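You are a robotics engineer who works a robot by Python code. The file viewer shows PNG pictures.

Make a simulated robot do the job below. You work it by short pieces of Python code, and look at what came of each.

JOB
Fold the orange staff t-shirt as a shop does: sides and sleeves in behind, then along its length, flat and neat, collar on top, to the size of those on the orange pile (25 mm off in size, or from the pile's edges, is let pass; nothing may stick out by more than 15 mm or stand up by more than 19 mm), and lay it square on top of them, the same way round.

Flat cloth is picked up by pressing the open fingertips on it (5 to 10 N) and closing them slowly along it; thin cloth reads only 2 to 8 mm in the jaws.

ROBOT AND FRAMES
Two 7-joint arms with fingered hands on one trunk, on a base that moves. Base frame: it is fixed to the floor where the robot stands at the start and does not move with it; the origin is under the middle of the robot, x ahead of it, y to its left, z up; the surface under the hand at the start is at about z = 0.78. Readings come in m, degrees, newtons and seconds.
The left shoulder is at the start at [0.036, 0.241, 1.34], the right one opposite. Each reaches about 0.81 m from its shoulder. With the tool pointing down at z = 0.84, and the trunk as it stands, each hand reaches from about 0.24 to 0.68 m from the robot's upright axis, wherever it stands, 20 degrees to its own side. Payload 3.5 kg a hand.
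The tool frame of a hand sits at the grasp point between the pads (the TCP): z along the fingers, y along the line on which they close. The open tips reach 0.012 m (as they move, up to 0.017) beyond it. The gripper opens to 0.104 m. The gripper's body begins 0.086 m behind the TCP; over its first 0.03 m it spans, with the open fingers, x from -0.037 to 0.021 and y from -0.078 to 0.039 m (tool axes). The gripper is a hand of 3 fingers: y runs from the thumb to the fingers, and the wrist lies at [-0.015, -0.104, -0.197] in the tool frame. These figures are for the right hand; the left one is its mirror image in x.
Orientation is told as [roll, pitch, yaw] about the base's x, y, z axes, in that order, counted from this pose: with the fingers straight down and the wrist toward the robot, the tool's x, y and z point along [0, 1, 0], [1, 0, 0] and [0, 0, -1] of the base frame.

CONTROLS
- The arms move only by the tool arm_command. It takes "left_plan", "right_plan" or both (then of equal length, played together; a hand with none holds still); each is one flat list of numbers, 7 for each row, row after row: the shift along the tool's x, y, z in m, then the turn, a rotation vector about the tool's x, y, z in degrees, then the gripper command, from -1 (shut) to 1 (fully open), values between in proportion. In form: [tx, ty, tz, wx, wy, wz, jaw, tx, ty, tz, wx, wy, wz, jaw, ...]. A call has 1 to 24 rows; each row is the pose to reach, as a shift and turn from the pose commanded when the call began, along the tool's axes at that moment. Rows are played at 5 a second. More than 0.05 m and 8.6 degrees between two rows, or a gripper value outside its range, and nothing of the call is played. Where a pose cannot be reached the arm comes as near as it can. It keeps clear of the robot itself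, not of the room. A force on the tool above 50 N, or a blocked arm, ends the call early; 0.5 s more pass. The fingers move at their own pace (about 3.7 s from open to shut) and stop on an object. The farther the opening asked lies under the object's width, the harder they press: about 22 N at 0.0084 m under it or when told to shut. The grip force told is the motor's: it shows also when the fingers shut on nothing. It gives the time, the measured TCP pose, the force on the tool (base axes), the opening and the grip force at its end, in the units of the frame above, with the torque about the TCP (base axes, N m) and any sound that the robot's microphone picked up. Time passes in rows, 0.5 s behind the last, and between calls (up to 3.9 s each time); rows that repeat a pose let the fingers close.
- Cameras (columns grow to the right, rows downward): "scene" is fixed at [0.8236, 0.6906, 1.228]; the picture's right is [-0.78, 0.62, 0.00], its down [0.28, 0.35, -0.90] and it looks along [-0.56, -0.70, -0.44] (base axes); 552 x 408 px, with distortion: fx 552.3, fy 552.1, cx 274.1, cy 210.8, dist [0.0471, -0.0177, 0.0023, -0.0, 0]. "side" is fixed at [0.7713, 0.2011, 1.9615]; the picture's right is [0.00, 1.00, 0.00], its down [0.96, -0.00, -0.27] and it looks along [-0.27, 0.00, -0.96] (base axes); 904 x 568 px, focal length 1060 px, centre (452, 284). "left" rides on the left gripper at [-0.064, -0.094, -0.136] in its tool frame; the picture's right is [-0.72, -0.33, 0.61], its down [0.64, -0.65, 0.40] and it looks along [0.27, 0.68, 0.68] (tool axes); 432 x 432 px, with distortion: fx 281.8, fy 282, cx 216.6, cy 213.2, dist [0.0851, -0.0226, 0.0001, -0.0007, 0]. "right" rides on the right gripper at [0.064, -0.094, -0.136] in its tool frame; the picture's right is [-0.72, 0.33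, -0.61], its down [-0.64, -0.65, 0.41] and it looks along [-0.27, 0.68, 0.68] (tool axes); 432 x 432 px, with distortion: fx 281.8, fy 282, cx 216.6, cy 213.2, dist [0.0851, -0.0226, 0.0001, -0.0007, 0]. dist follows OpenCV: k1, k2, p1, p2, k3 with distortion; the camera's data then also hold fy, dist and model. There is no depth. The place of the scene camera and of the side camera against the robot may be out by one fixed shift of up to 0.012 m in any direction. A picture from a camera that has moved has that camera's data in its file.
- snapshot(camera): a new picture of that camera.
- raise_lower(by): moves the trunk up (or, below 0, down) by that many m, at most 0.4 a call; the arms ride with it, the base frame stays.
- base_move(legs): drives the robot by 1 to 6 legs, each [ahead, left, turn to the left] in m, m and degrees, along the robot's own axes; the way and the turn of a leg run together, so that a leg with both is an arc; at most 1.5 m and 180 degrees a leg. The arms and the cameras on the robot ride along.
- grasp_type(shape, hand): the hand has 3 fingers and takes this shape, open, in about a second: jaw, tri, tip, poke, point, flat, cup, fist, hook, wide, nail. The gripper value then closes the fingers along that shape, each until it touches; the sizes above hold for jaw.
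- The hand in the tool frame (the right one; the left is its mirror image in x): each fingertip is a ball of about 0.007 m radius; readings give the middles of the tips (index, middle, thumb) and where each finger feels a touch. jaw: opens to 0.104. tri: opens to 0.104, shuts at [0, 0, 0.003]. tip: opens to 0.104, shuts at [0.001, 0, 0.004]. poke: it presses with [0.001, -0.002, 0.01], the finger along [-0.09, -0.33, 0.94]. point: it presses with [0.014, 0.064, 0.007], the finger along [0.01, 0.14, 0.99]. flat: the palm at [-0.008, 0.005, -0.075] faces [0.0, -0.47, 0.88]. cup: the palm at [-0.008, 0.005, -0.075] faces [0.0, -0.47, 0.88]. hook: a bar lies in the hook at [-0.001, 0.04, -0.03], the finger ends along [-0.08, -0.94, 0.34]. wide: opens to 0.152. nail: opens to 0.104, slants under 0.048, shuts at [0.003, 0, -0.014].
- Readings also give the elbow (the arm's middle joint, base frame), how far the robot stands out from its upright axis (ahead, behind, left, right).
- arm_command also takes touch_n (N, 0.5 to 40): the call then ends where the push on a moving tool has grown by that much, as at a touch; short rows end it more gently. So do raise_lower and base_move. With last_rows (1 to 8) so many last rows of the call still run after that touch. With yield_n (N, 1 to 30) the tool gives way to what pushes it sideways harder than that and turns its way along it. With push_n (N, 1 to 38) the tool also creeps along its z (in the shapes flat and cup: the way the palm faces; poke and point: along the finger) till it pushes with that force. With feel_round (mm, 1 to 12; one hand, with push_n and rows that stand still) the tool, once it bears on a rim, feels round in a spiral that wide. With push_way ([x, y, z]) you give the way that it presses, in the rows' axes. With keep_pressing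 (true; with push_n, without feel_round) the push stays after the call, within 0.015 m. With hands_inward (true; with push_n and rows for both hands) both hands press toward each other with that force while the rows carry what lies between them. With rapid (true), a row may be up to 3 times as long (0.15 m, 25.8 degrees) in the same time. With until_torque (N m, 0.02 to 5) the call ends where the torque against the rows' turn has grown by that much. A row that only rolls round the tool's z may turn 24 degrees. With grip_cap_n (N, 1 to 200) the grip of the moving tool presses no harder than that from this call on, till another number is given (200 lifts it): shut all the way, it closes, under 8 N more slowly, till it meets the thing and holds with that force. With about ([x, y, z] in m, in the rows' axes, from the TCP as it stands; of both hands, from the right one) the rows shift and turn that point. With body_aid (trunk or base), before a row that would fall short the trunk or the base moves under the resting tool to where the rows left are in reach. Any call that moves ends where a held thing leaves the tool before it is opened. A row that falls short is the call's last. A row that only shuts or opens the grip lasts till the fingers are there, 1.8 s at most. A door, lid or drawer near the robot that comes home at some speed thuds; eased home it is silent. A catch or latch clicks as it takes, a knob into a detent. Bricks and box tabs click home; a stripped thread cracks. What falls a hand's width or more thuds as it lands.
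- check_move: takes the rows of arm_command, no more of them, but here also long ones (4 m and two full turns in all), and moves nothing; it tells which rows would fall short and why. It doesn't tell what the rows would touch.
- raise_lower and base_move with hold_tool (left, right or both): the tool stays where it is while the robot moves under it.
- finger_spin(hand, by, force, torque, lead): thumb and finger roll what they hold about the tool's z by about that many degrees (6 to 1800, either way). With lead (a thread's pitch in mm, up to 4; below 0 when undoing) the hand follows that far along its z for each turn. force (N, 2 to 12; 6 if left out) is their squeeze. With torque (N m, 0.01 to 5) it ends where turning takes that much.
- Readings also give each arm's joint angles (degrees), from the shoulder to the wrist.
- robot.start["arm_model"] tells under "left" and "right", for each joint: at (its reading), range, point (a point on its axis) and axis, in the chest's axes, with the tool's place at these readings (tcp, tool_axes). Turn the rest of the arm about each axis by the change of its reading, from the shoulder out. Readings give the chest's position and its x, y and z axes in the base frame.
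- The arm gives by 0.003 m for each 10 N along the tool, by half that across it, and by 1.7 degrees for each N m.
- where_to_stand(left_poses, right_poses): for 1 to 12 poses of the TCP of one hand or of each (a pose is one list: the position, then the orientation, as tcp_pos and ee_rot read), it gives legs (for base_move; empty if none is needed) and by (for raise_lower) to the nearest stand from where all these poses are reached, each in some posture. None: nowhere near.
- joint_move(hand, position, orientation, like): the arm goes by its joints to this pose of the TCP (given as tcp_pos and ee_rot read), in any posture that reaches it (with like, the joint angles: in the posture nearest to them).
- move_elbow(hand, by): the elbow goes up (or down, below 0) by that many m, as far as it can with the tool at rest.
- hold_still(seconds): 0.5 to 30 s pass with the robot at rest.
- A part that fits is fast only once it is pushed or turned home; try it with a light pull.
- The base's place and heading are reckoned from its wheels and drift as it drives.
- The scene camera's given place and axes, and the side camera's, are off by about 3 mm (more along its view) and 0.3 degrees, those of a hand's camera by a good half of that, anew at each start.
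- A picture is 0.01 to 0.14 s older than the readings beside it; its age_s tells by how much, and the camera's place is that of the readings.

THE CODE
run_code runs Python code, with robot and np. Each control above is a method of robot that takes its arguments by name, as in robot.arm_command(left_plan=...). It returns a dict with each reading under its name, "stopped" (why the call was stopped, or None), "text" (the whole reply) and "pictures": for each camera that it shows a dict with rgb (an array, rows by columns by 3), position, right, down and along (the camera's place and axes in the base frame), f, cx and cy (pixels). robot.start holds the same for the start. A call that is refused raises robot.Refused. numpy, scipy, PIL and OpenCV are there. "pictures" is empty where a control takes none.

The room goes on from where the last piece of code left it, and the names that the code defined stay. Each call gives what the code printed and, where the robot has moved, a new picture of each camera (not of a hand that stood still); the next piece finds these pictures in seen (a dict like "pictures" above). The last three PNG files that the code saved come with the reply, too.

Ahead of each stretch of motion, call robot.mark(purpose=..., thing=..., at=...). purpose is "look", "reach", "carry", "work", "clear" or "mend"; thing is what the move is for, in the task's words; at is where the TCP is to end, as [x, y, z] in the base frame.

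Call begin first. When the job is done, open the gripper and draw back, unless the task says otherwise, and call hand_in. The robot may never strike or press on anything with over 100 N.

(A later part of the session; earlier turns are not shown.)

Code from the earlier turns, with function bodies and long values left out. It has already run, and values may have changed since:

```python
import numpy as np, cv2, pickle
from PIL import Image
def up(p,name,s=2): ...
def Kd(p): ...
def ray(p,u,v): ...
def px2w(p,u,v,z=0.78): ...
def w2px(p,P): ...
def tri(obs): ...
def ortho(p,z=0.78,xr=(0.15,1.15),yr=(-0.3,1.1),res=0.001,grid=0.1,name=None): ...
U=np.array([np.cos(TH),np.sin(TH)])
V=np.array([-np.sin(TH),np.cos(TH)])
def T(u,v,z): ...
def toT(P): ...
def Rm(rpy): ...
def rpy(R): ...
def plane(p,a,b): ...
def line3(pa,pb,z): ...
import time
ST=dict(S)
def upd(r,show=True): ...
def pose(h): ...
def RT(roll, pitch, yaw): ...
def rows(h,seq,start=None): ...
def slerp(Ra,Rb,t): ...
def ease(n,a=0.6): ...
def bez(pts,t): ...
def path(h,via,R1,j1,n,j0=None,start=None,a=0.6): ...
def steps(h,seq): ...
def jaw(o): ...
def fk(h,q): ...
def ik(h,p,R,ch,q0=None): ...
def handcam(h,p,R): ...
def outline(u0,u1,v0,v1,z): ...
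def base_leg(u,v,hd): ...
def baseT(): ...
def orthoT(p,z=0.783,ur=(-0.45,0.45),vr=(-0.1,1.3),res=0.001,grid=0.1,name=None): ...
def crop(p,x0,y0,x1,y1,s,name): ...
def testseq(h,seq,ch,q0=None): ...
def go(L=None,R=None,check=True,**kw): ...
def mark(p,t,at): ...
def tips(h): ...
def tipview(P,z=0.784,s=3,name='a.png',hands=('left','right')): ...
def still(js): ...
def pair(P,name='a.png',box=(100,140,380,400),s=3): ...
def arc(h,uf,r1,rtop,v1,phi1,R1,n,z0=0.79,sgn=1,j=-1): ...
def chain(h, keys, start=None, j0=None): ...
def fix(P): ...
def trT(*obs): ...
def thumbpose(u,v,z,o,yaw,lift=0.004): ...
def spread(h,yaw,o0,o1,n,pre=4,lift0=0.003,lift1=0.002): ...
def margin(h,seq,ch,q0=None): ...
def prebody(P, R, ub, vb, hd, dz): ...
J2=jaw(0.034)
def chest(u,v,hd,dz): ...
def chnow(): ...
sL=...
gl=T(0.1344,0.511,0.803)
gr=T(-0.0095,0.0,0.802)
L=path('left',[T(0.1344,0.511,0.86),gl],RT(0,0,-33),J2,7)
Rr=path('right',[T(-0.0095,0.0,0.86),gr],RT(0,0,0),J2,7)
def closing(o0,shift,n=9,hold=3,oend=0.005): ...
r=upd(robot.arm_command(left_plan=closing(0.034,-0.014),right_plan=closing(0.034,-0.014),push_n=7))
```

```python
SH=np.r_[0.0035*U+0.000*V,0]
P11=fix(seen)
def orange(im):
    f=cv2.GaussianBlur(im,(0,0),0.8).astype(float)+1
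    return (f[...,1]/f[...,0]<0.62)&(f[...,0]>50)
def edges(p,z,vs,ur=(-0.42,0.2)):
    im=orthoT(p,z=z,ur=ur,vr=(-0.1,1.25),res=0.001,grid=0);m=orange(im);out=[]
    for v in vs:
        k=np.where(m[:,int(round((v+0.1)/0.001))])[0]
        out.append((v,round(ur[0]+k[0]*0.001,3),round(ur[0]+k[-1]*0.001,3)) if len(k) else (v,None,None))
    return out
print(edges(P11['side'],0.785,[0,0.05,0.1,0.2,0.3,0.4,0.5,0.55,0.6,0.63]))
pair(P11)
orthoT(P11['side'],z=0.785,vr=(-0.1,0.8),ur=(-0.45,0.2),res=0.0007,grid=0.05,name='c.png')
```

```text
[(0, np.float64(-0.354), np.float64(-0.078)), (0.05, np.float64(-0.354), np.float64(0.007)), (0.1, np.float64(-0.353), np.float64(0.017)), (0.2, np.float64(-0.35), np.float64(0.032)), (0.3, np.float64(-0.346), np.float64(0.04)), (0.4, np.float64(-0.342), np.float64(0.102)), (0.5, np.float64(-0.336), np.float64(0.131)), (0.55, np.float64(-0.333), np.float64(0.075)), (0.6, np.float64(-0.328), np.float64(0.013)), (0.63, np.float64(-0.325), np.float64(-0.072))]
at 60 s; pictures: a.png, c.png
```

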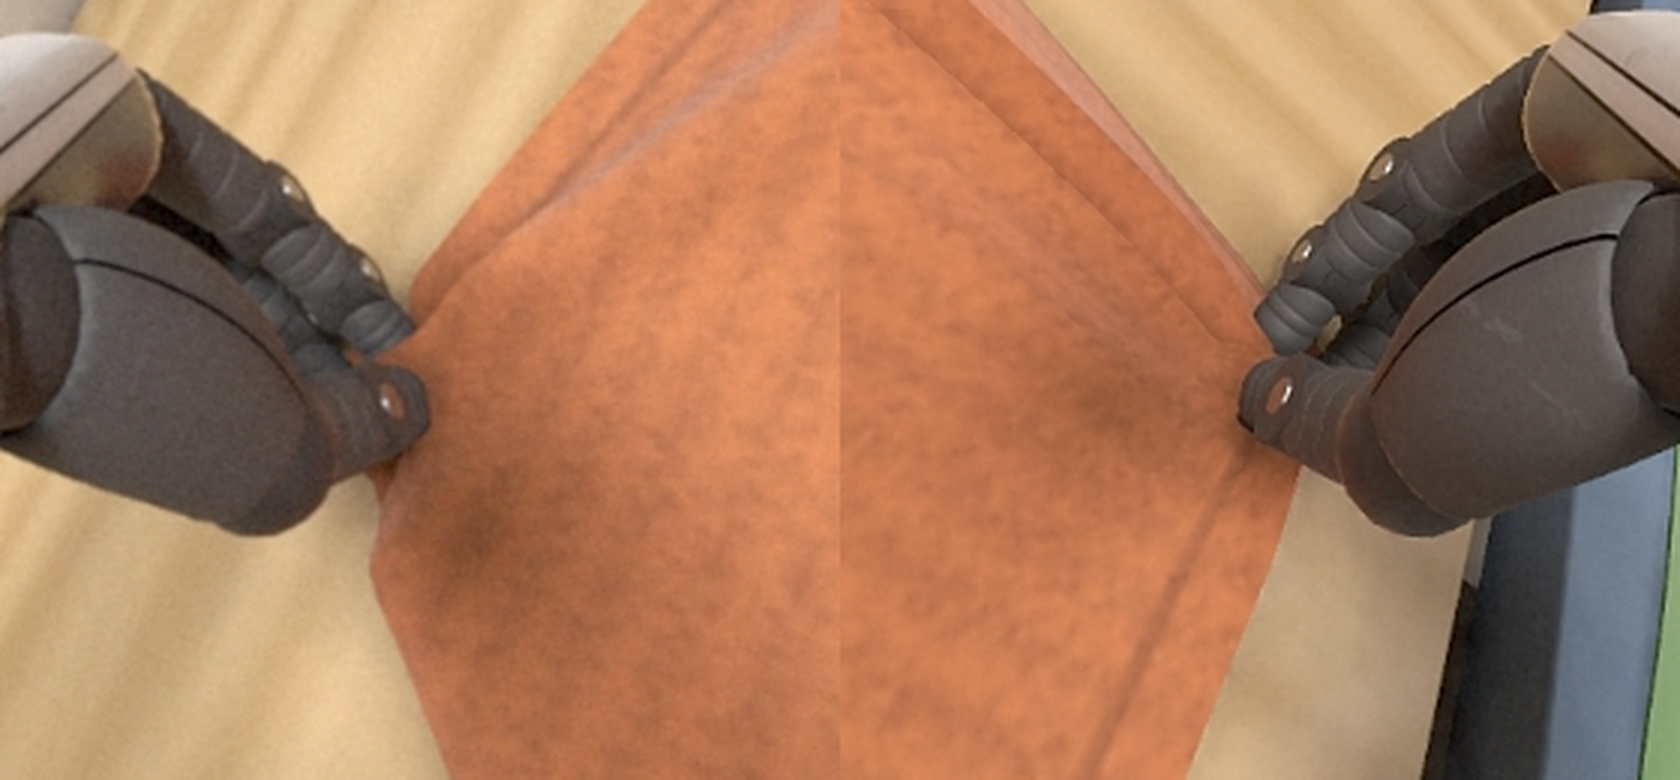

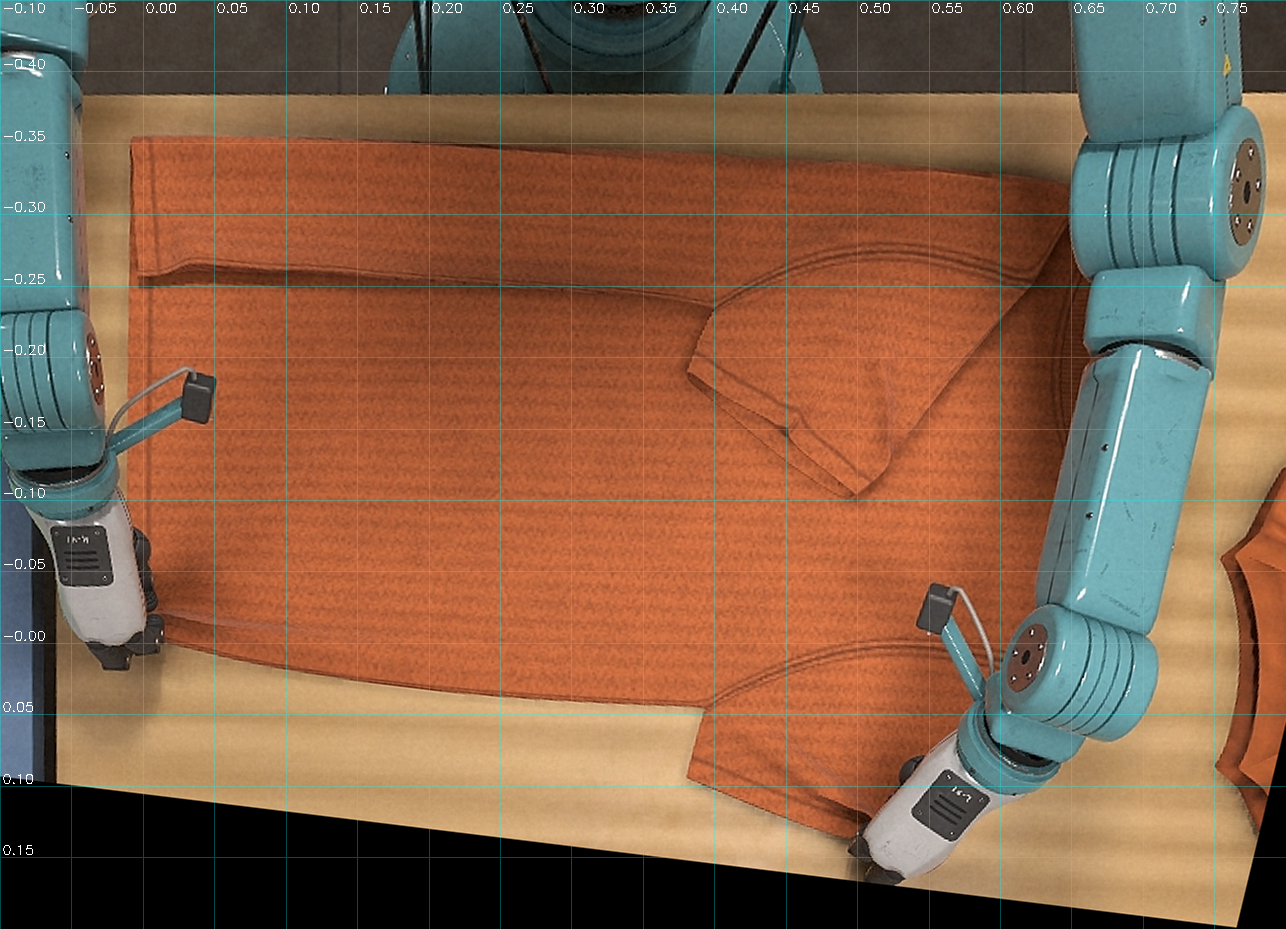

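```python
ufL,ufR=-0.060,-0.081
L=path('left',[T(0.115,0.518,0.83),T(0.06,0.521,0.915),T(ufL+0.04,0.524,0.953)],RT(0,0,-10),-1,11)
Rr=path('right',[T(-0.024,0.0,0.81),T(-0.033,0.0,0.828),T(ufR+0.037,0.001,0.838)],RT(0,-10,0),-1,11)
print(steps('left',L),steps('right',Rr))
mark('work','fold the far side and sleeve in',T(-0.235,0.533,0.835))
r=go(L,Rr)
if min(r['left_opening'],r['right_opening'])>0.0012:
    b,hd=baseT();leg=base_leg(b[0]-0.08,b[1]+0.003,hd);leg[2]=0.0;print(leg)
    r=upd(robot.base_move(legs=[leg]));print(baseT())
    L=path('left',[T(-0.16,0.53,0.925),T(-0.205,0.532,0.865),T(-0.222,0.533,0.835)],RT(0,0,25),-1,11)
    Rr=path('right',[T(-0.13,0.004,0.828),T(-0.134,0.004,0.818)],RT(0,-28,0),-1,11)
    print(steps('left',L),steps('right',Rr))
    r=go(L,Rr)
```

```text
(np.float64(0.03), np.float64(2.8)) (np.float64(0.006), np.float64(1.2))
t 63.0 stopped None
  left T [-0.02   0.524  0.949] rot [0.3, 0.6, -3.0] F [0.4, -0.4, -0.6] open 0.0056 gf 22.5
  right T [-0.045  0.001  0.833] rot [0.1, -9.4, 6.9] F [0.0, -0.1, -0.1] open 0.0037 gf 22.4
[-0.07787613552944114, -0.019241512375009668, 0.0]
t 64.9 stopped None
  left T [-0.1    0.527  0.949] rot [0.4, 0.7, -3.0] F [0.1, 0.1, -1.0] open 0.0003 gf 21.8
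  right T [-0.125  0.004  0.833] rot [0.1, -9.4, 6.9] F [-0.4, 0.6, -0.2] open 0.0037 gf 21.7
(array([-0.677,  0.338]), np.float64(-16.6))
(np.float64(0.022), np.float64(4.3)) (np.float64(0.002), np.float64(2.3))
t 68.1 stopped None
  left T [-0.222  0.533  0.835] rot [0.1, 0.2, 31.8] F [0.3, -0.1, 0.0] open 0.0 gf 22.1
  right T [-0.134  0.004  0.818] rot [0.0, -28.1, 7.1] F [-0.4, 0.4, 0.6] open 0.0037 gf 21.8
at 68 s; pictures: scene, right, left, side
```

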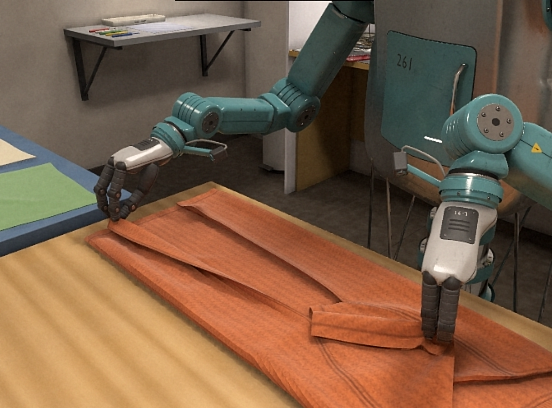

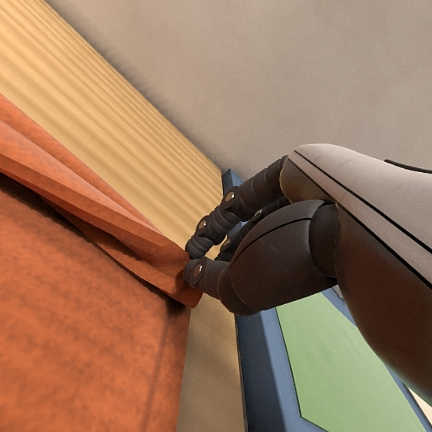

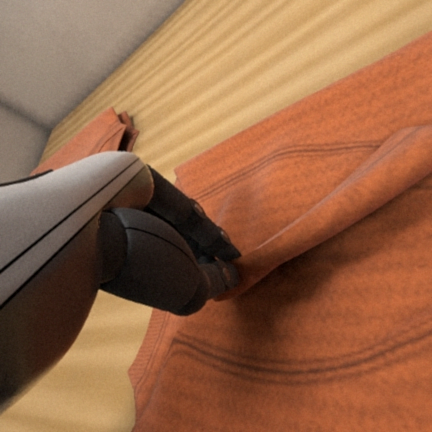

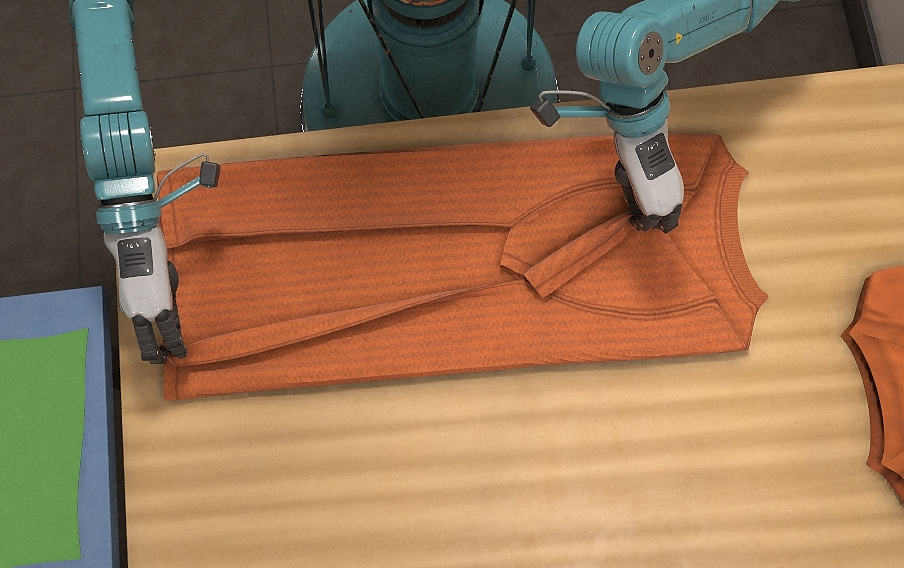

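```python
P12=fix(seen);print(ST['left_fingertips'],ST['right_fingertips'],ST['left_joint angles'])
for e in edges(P12['side'],0.786,[0,0.05,0.1,0.2,0.3,0.4,0.5,0.55,0.6,0.63]):print(e[0],e[1],e[2],round(e[2]-e[1],3))
pair(P12)
crop(P12['scene'],60,150,552,408,3,'b.png')
orthoT(P12['side'],z=0.787,vr=(-0.1,0.8),ur=(-0.42,0.02),res=0.0006,grid=0.05,name='c.png')
```

```text
[[-0.0066, 0.0076, 0.0052], [0.0103, 0.0084, 0.0045], [0.0018, -0.0021, 0.0008]] [[0.0083, 0.0087, 0.0038], [-0.0124, 0.0076, 0.0039], [0.0024, -0.0049, 0.0011]] [6.0, 36.9, -15.1, 139.0, 1.0, -108.2, 67.6]
0 -0.353 -0.078 0.275
0.05 -0.325 -0.077 0.248
0.1 -0.353 -0.076 0.277
0.2 -0.35 -0.073 0.277
0.3 -0.346 -0.07 0.276
0.4 -0.341 -0.068 0.273
0.5 -0.335 -0.062 0.273
0.55 -0.214 -0.059 0.155
0.6 -0.227 -0.058 0.169
0.63 -0.324 -0.057 0.267
at 68 s; pictures: a.png, b.png, c.png
```

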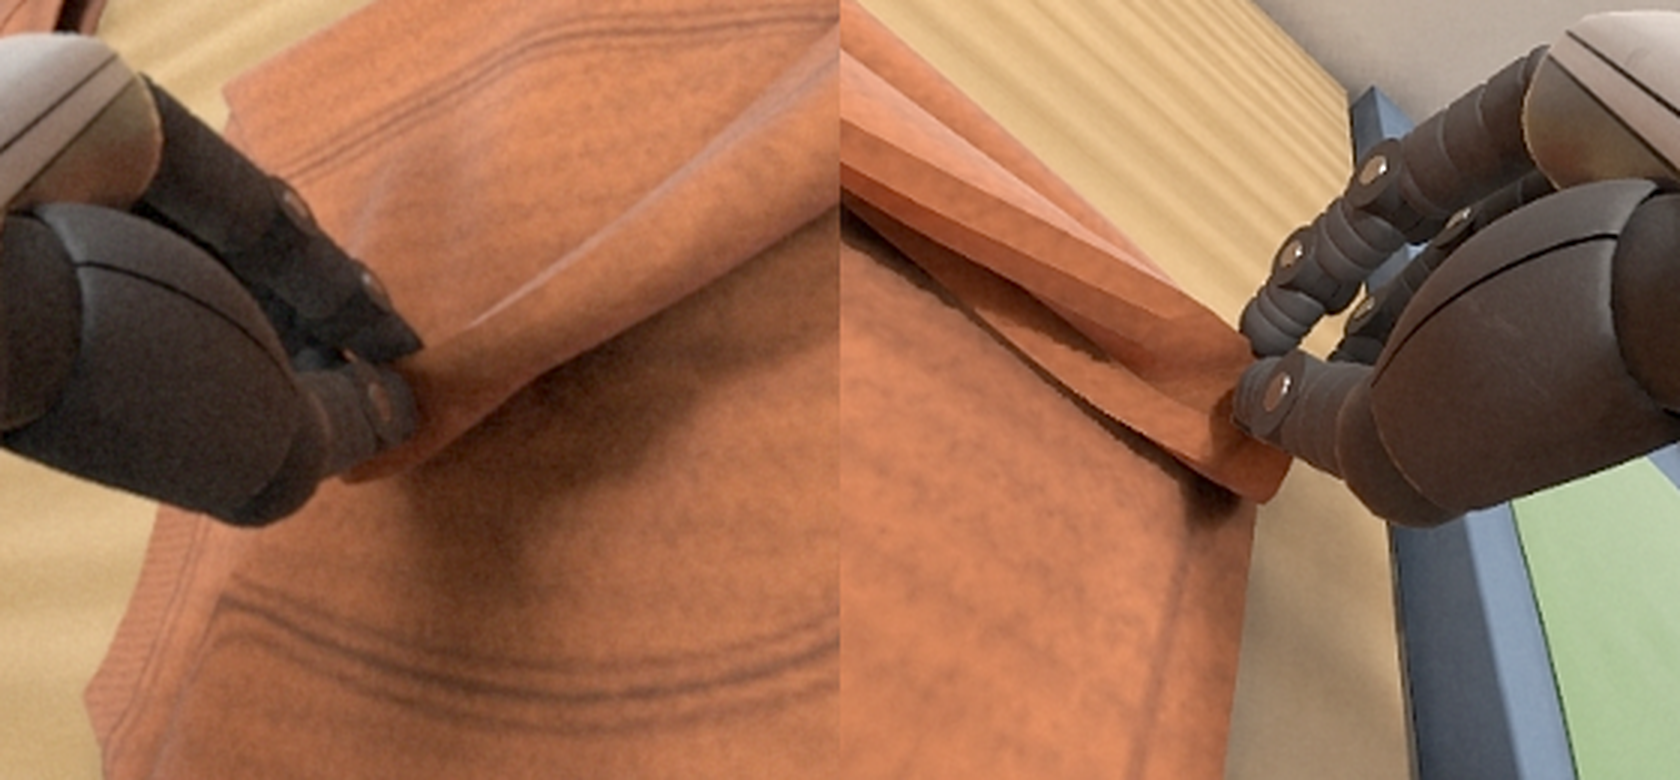

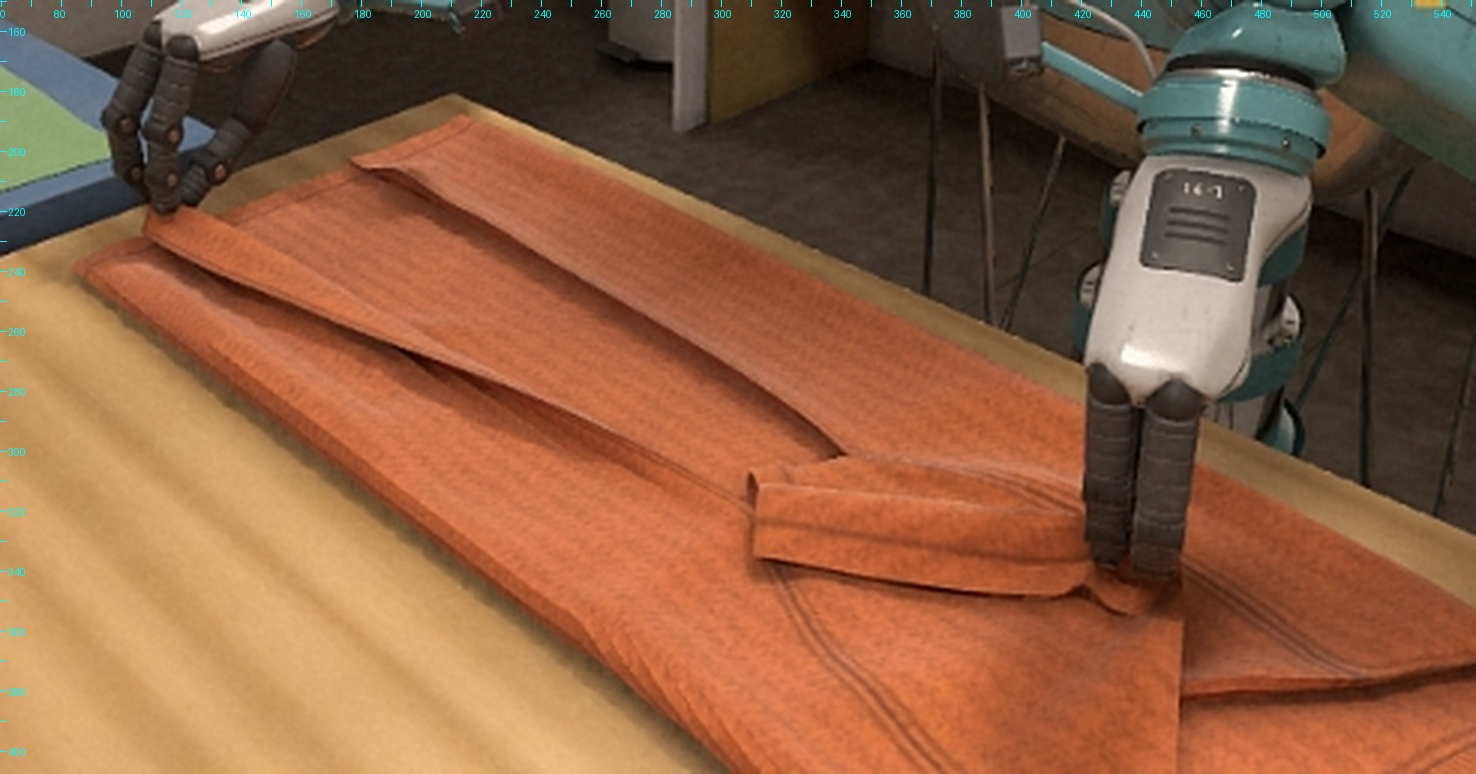

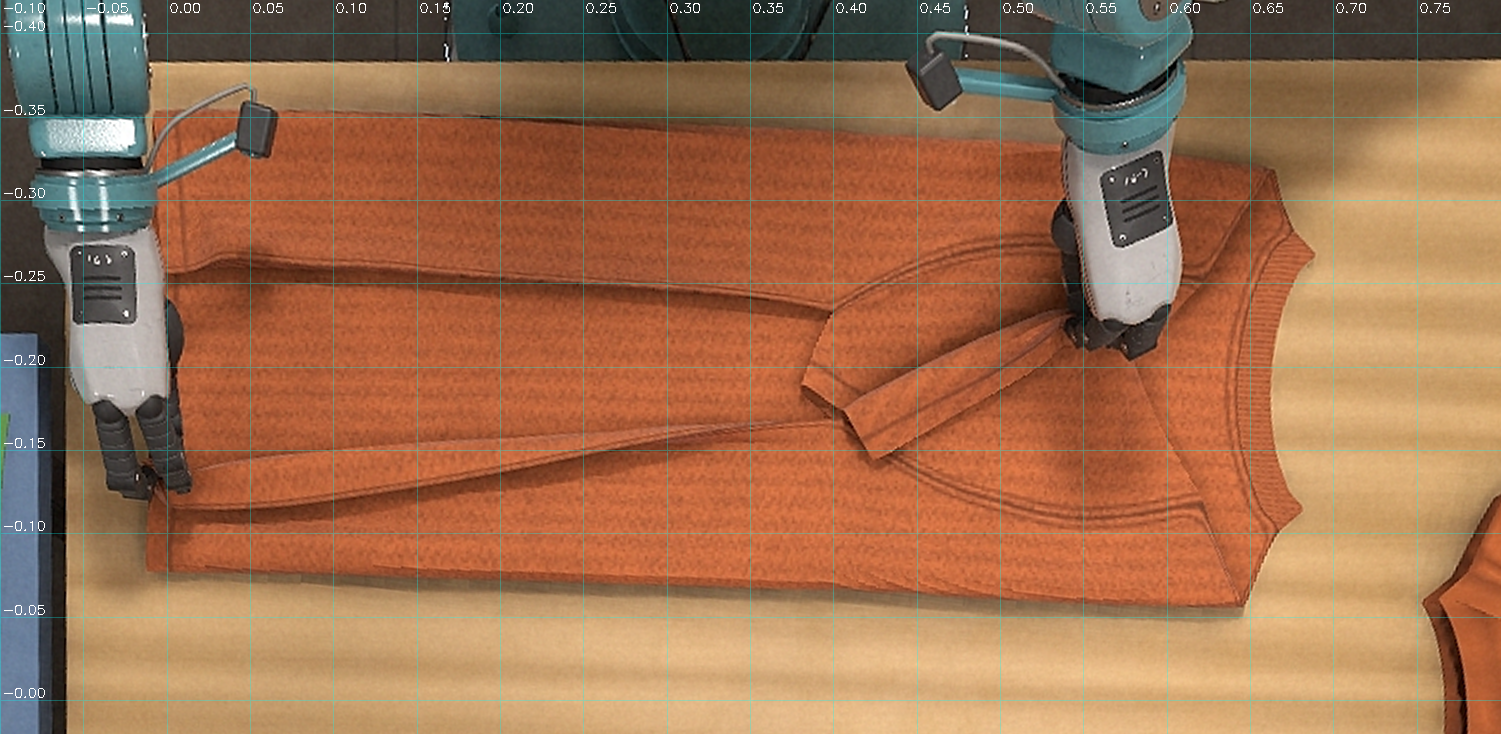

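```python
J1=jaw(0.012)
L=chain('left',[(T(-0.235,0.533,0.812),RT(0,0,26),-1,3)]);Rr=chain('right',[(T(-0.141,0.004,0.806),RT(0,-28,0),-1,3)])
L+=chain('left',[(T(-0.24,0.531,0.815),RT(0,0,26),jaw(0.024),5),(T(-0.245,0.528,0.845),RT(0,0,26),jaw(0.024),3),(T(-0.21,0.525,0.86),RT(0,0,27),jaw(0.018),2),(T(-0.172,0.523,0.845),RT(0,2,28),J1,3)],start=L[-1][:2],j0=-0.85)
Rr+=chain('right',[(T(-0.148,0.004,0.811),RT(0,-20,0),jaw(0.024),5),(T(-0.165,0.004,0.835),RT(0,-10,0),jaw(0.024),3),(T(-0.14,0.006,0.855),RT(0,-3,0),jaw(0.018),2),(T(-0.103,0.008,0.845),RT(0,2,0),J1,3)],start=Rr[-1][:2],j0=-0.85)
t=robot.check_move(left_plan=rows('left',L),right_plan=rows('right',Rr))['text'];print(t)
if t.startswith('every'):
    mark('work','lay the far side and sleeve down',L[2][0]);r=go(L[:3],Rr[:3])
    mark('clear','far side of the orange t-shirt',L[-1][0]);r=go(L[3:],Rr[3:])
```

```text
every row is in reach
left fingertips at the last pose, as now bent (base frame): [[0.43, 0.401, 0.84], [0.42, 0.414, 0.841], [0.417, 0.402, 0.845]]
right fingertips at the last pose, as now bent (base frame): [[0.558, -0.092, 0.84], [0.56, -0.113, 0.84], [0.545, -0.1, 0.844]]
t 70.7 stopped None
  left T [-0.235  0.532  0.812] rot [0.0, -0.4, 33.1] F [0.2, 0.1, 0.0] open 0.0 gf 21.8
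  right T [-0.141  0.004  0.806] rot [-0.1, -28.1, 7.1] F [0.1, -0.1, 0.8] open 0.0037 gf 21.9
t 74.1 stopped None
  left T [-0.172  0.524  0.844] rot [-0.1, 2.2, 35.1] F [-0.6, -0.4, -0.3] open 0.013 gf 0.1
  right T [-0.103  0.008  0.845] rot [0.3, 2.1, 6.7] F [-1.4, 0.2, 0.1] open 0.0139 gf 8.7
at 74 s; pictures: scene, right, left, side
```

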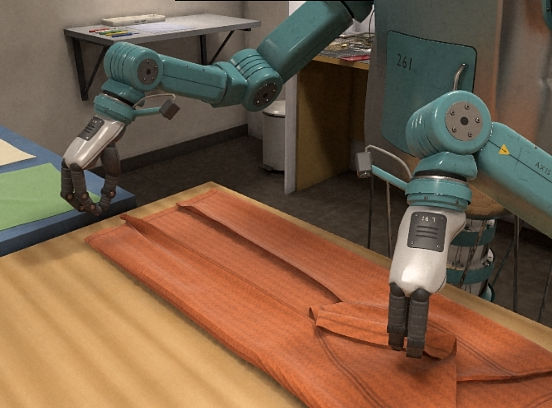

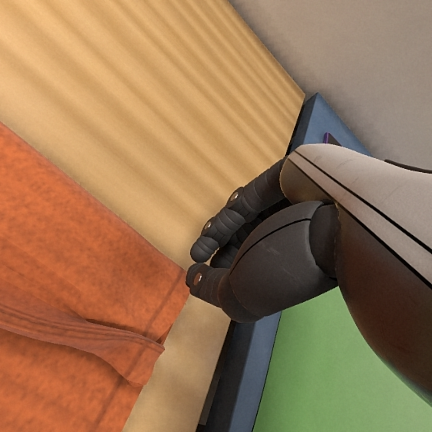

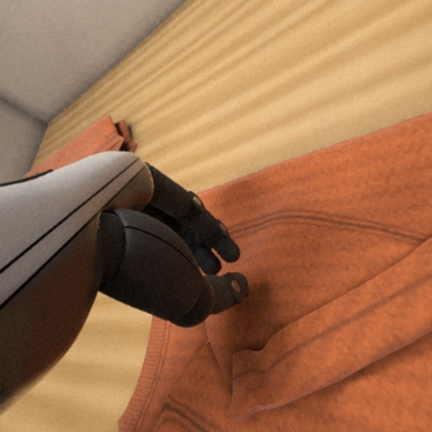

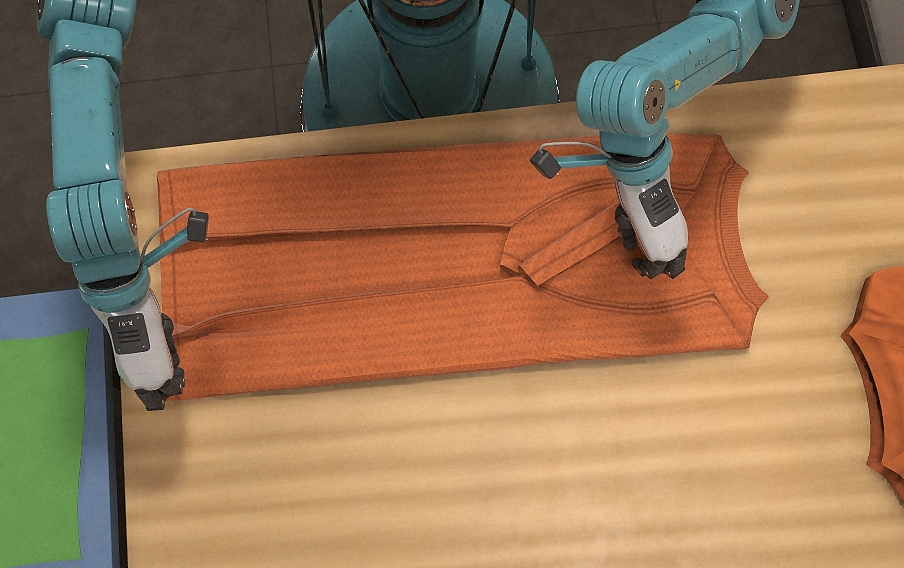

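```python
P13=fix(seen)
crop(P13['scene'],60,170,552,408,3,'b.png')
Image.fromarray(np.hstack([orthoT(P13[c],z=0.80,ur=(-0.32,-0.05),vr=(0.36,0.62),res=0.0005,grid=0.05) for c in ('side','left','scene')])).save('a.png')
Image.fromarray(np.hstack([orthoT(P13[c],z=0.795,ur=(-0.25,-0.03),vr=(-0.05,0.2),res=0.0005,grid=0.05) for c in ('side','right','scene')])).save('c.png')
print(trT((P13['right'],164,350),(P13['scene'],121,216)),trT((P13['left'],233,351),(P13['scene'],441,360)))
```

```text
(array([-0.146, -0.004,  0.809]), array([0.003, 0.003])) (array([-0.216,  0.553,  0.798]), array([0.002, 0.002]))
at 74 s; pictures: b.png, a.png, c.png
```

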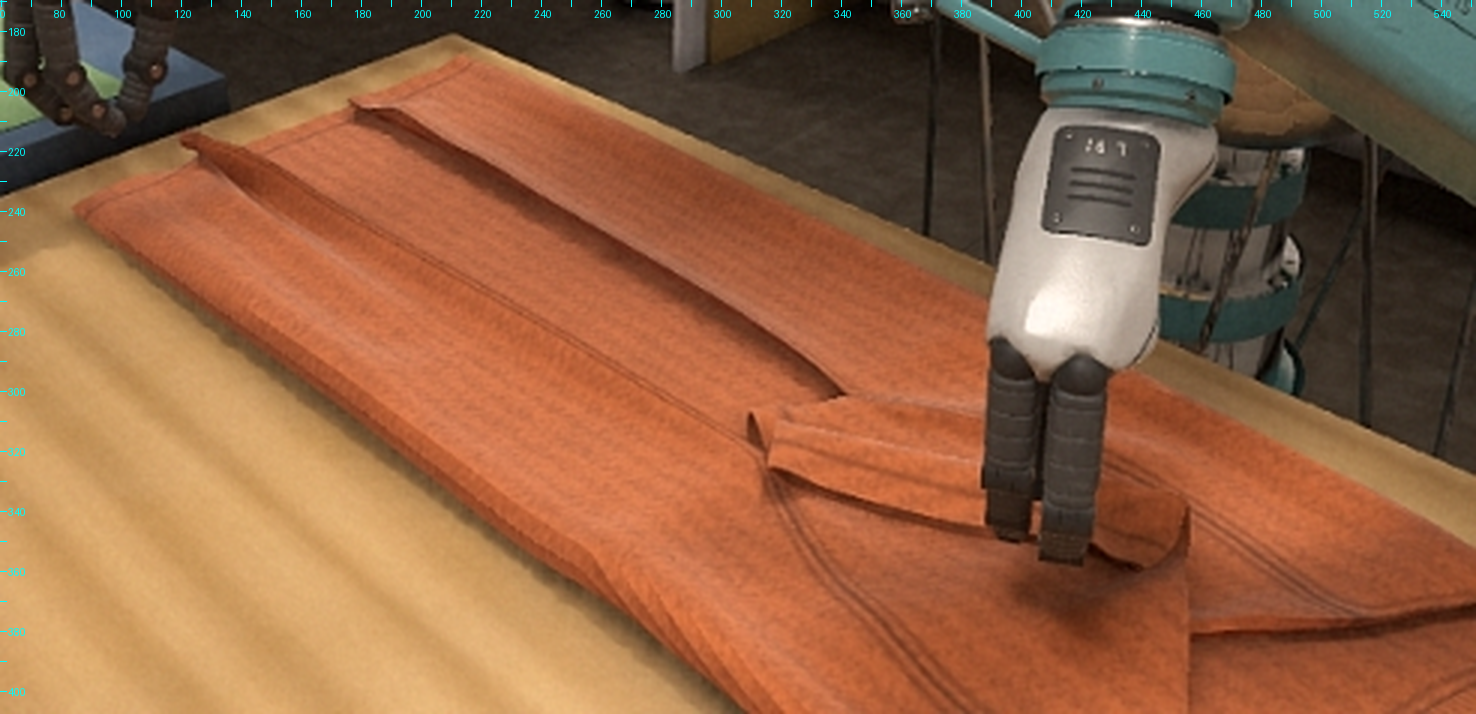

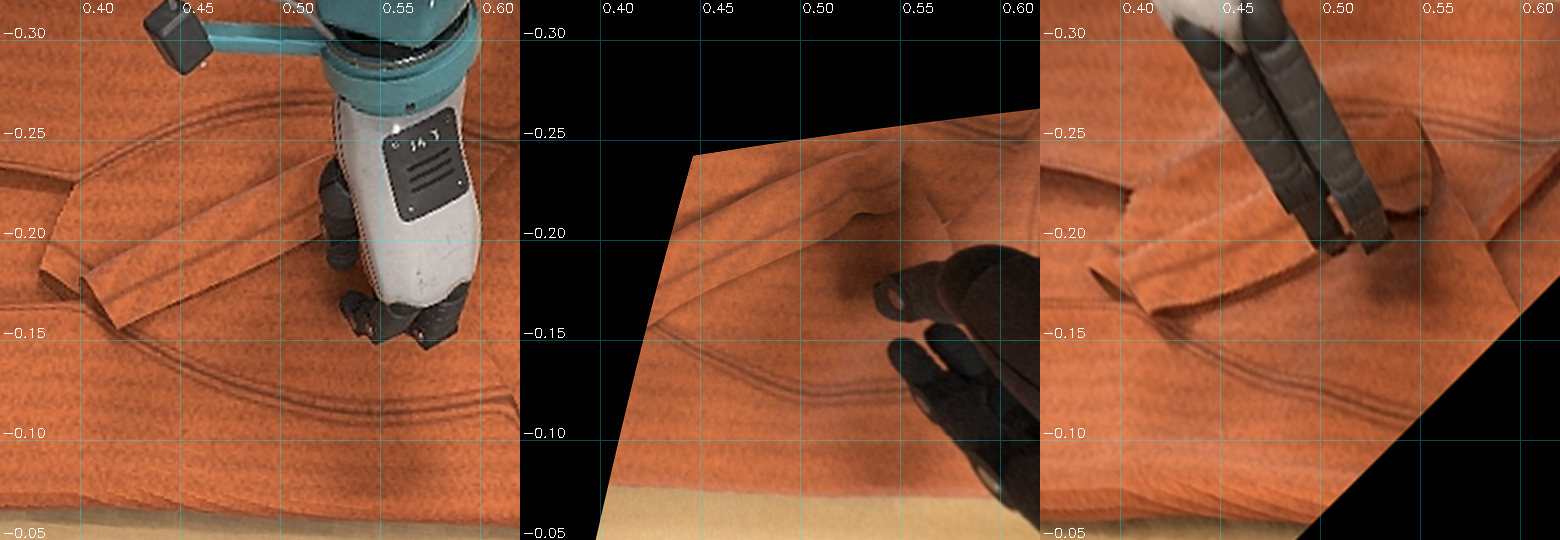

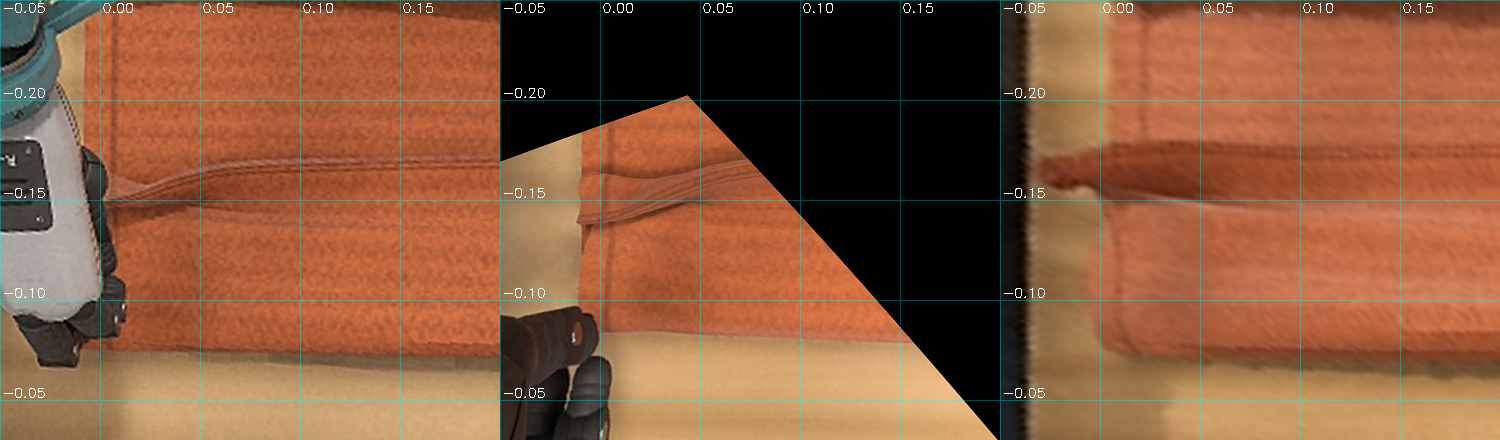

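```python
def fingerpose(u,v,z,o,yaw,lift=0.0025):
    d=o+0.015;pit=np.degrees(np.arcsin((lift-0.0012)/d));R=RT(0,pit,yaw)
    return T(u,v,z)-R@np.array([0,d/2,0.004]),R,jaw(o)
aL=fingerpose(-0.165,0.536,0.7965,0.012,27);aR=fingerpose(-0.10,0.012,0.795,0.012,0)
L=path('left',[aL[0]+[0,0,0.02],aL[0]],aL[1],aL[2],5);Rr=path('right',[aR[0]+[0,0,0.02],aR[0]],aR[1],aR[2],5)
def spreadF(a,uvz,yaw,o0,o1,n,pre=4):
    return [a]*pre+[fingerpose(*uvz,o0+(o1-o0)*t,yaw) for t in np.arange(1,n+1)/n]
L2=spreadF(aL,(-0.165,0.536,0.7965),27,0.012,0.104,19);R2=spreadF(aR,(-0.10,0.012,0.795),0,0.012,0.088,19)
t=robot.check_move(left_plan=rows('left',L[-1:]+L2[4:]),right_plan=rows('right',Rr[-1:]+R2[4:]))['text'];print(t)
if t.startswith('every'):
    mark('work','smooth the far cuff and hem corner flat',L2[-1][0])
    r=go(L,Rr)
    r=go(L2,R2,push_n=4)
    for h in ('left','right'):print([toT(t).round(4) for t in tips(h)])
```

```text
every row is in reach
left fingertips at the last pose, as now bent (base frame): [[0.39, 0.382, 0.797], [0.382, 0.398, 0.797], [0.366, 0.374, 0.8]]
right fingertips at the last pose, as now bent (base frame): [[0.509, -0.098, 0.797], [0.515, -0.114, 0.796], [0.497, -0.104, 0.8]]
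t 75.5 stopped None
  left T [-0.177  0.53   0.801] rot [-0.2, 2.7, 33.6] F [0.0, 0.4, 0.4] open 0.0115 gf 0.0
  right T [-0.114  0.012  0.799] rot [-0.5, 2.8, 7.2] F [-0.1, 0.2, 0.8] open 0.0127 gf 0.1
t 80.6 stopped None
  left T [-0.218  0.509  0.795] rot [0.1, 0.3, 34.1] F [0.4, 0.0, 3.6] open 0.0952 gf 0.1
  right T [-0.151  0.012  0.795] rot [0.3, 0.5, 6.9] F [-0.7, 0.5, 4.9] open 0.0887 gf 0.0
[array([-0.162,  0.532,  0.794]), array([-0.168,  0.548,  0.791]), array([-0.272,  0.482,  0.795])]
[array([-0.097,  0.018,  0.79 ]), array([-0.1  ,  0.002,  0.79 ]), array([-0.203,  0.012,  0.792])]
at 81 s; pictures: scene, right, left, side
```

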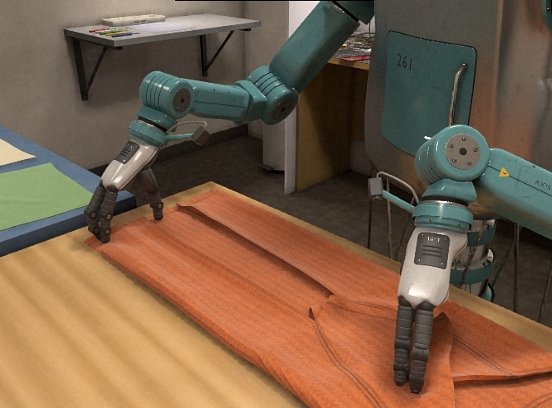

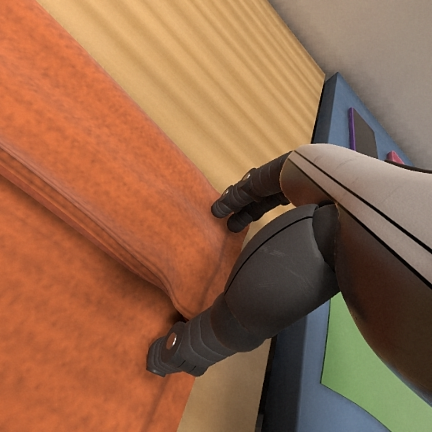

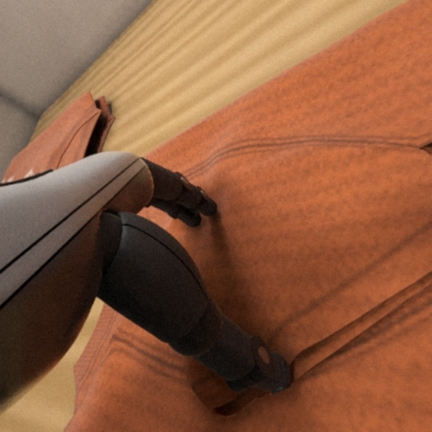

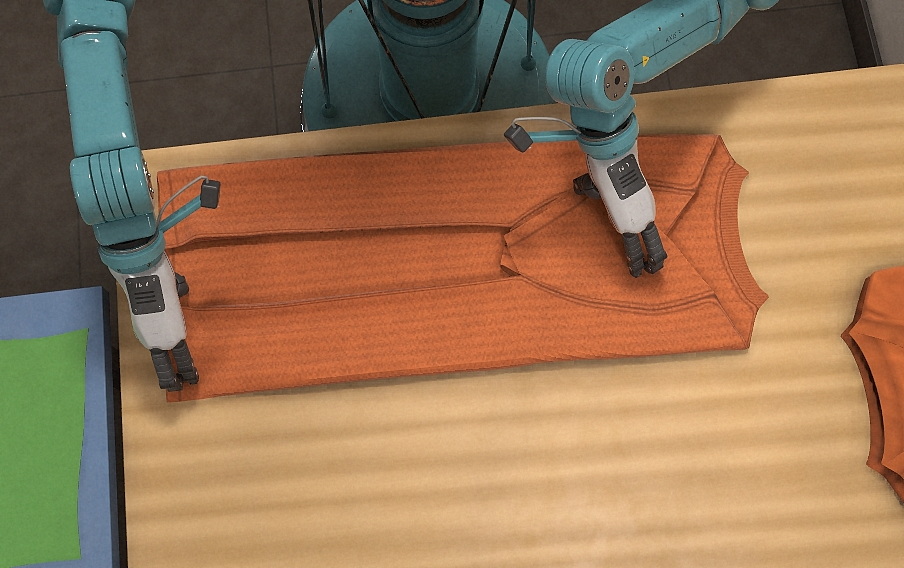

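```python
P14=fix(seen)
print('edges',[(e[0],float(e[1]),float(e[2])) for e in edges(P14['side'],0.786,[0.01,0.1,0.2,0.3,0.4,0.63])])
crop(P11['scene'],300,0,552,300,4,'a.png')
crop(P11['side'],260,0,600,140,4,'b.png')
import itertools
def solve(h,w,ch,seeds):
    best=None
    for q0 in seeds:
        q,e,er,el=ik(h,T(*w[:3]),RT(*w[3:]),ch,q0)
        if best is None or e+er<best[1]-0.3:best=(q,e+er,el)
        if best[1]<0.5:break
    return best
SEEDS={'left':[[30,20,-30,80,0,-60,70],[30,40,-20,90,30,-70,30]],'right':[[30,40,-35,90,20,-70,0],[40,50,-50,90,50,-70,-30]]}
def ok(h,w,st):
    q,e,el=solve(h,w,chest(*st),SEEDS[h]);return e<0.5 and q[3]>20
t0=time.time()
for hd in (20,35,50):
  for dz in (0,-0.12):
    for z in (0.797,1.06):
      out=[]
      for h,u in (('left',-0.33),('right',-0.095)):
        out.append(''.join('#' if ok(h,(u,dv,z,0,0,90),(-0.63,0,hd,dz)) else '.' for dv in np.arange(-0.2,0.61,0.1)))
      print(hd,dz,z,out)
print(time.time()-t0)
```

```text
edges [(0.01, -0.354, -0.076), (0.1, -0.353, -0.076), (0.2, -0.35, -0.075), (0.3, -0.345, -0.071), (0.4, -0.341, -0.07), (0.63, -0.324, -0.059)]
20 0 0.797 ['...######', '###......']
20 0 1.06 ['.....####', '#####....']
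20 -0.12 0.797 ['....#####', '#####....']
20 -0.12 1.06 ['...######', '######...']
35 0 0.797 ['....####.', '####.....']
35 0 1.06 ['....#####', '######...']
35 -0.12 0.797 ['....#####', '######...']
35 -0.12 1.06 ['....#####', '######...']
50 0 0.797 ['.....##..', '#####....']
50 0 1.06 ['....#####', '#######..']
50 -0.12 0.797 ['....#####', '#######..']
50 -0.12 1.06 ['....#####', '#######..']
16.62926983833313
at 81 s; pictures: a.png, b.png
```

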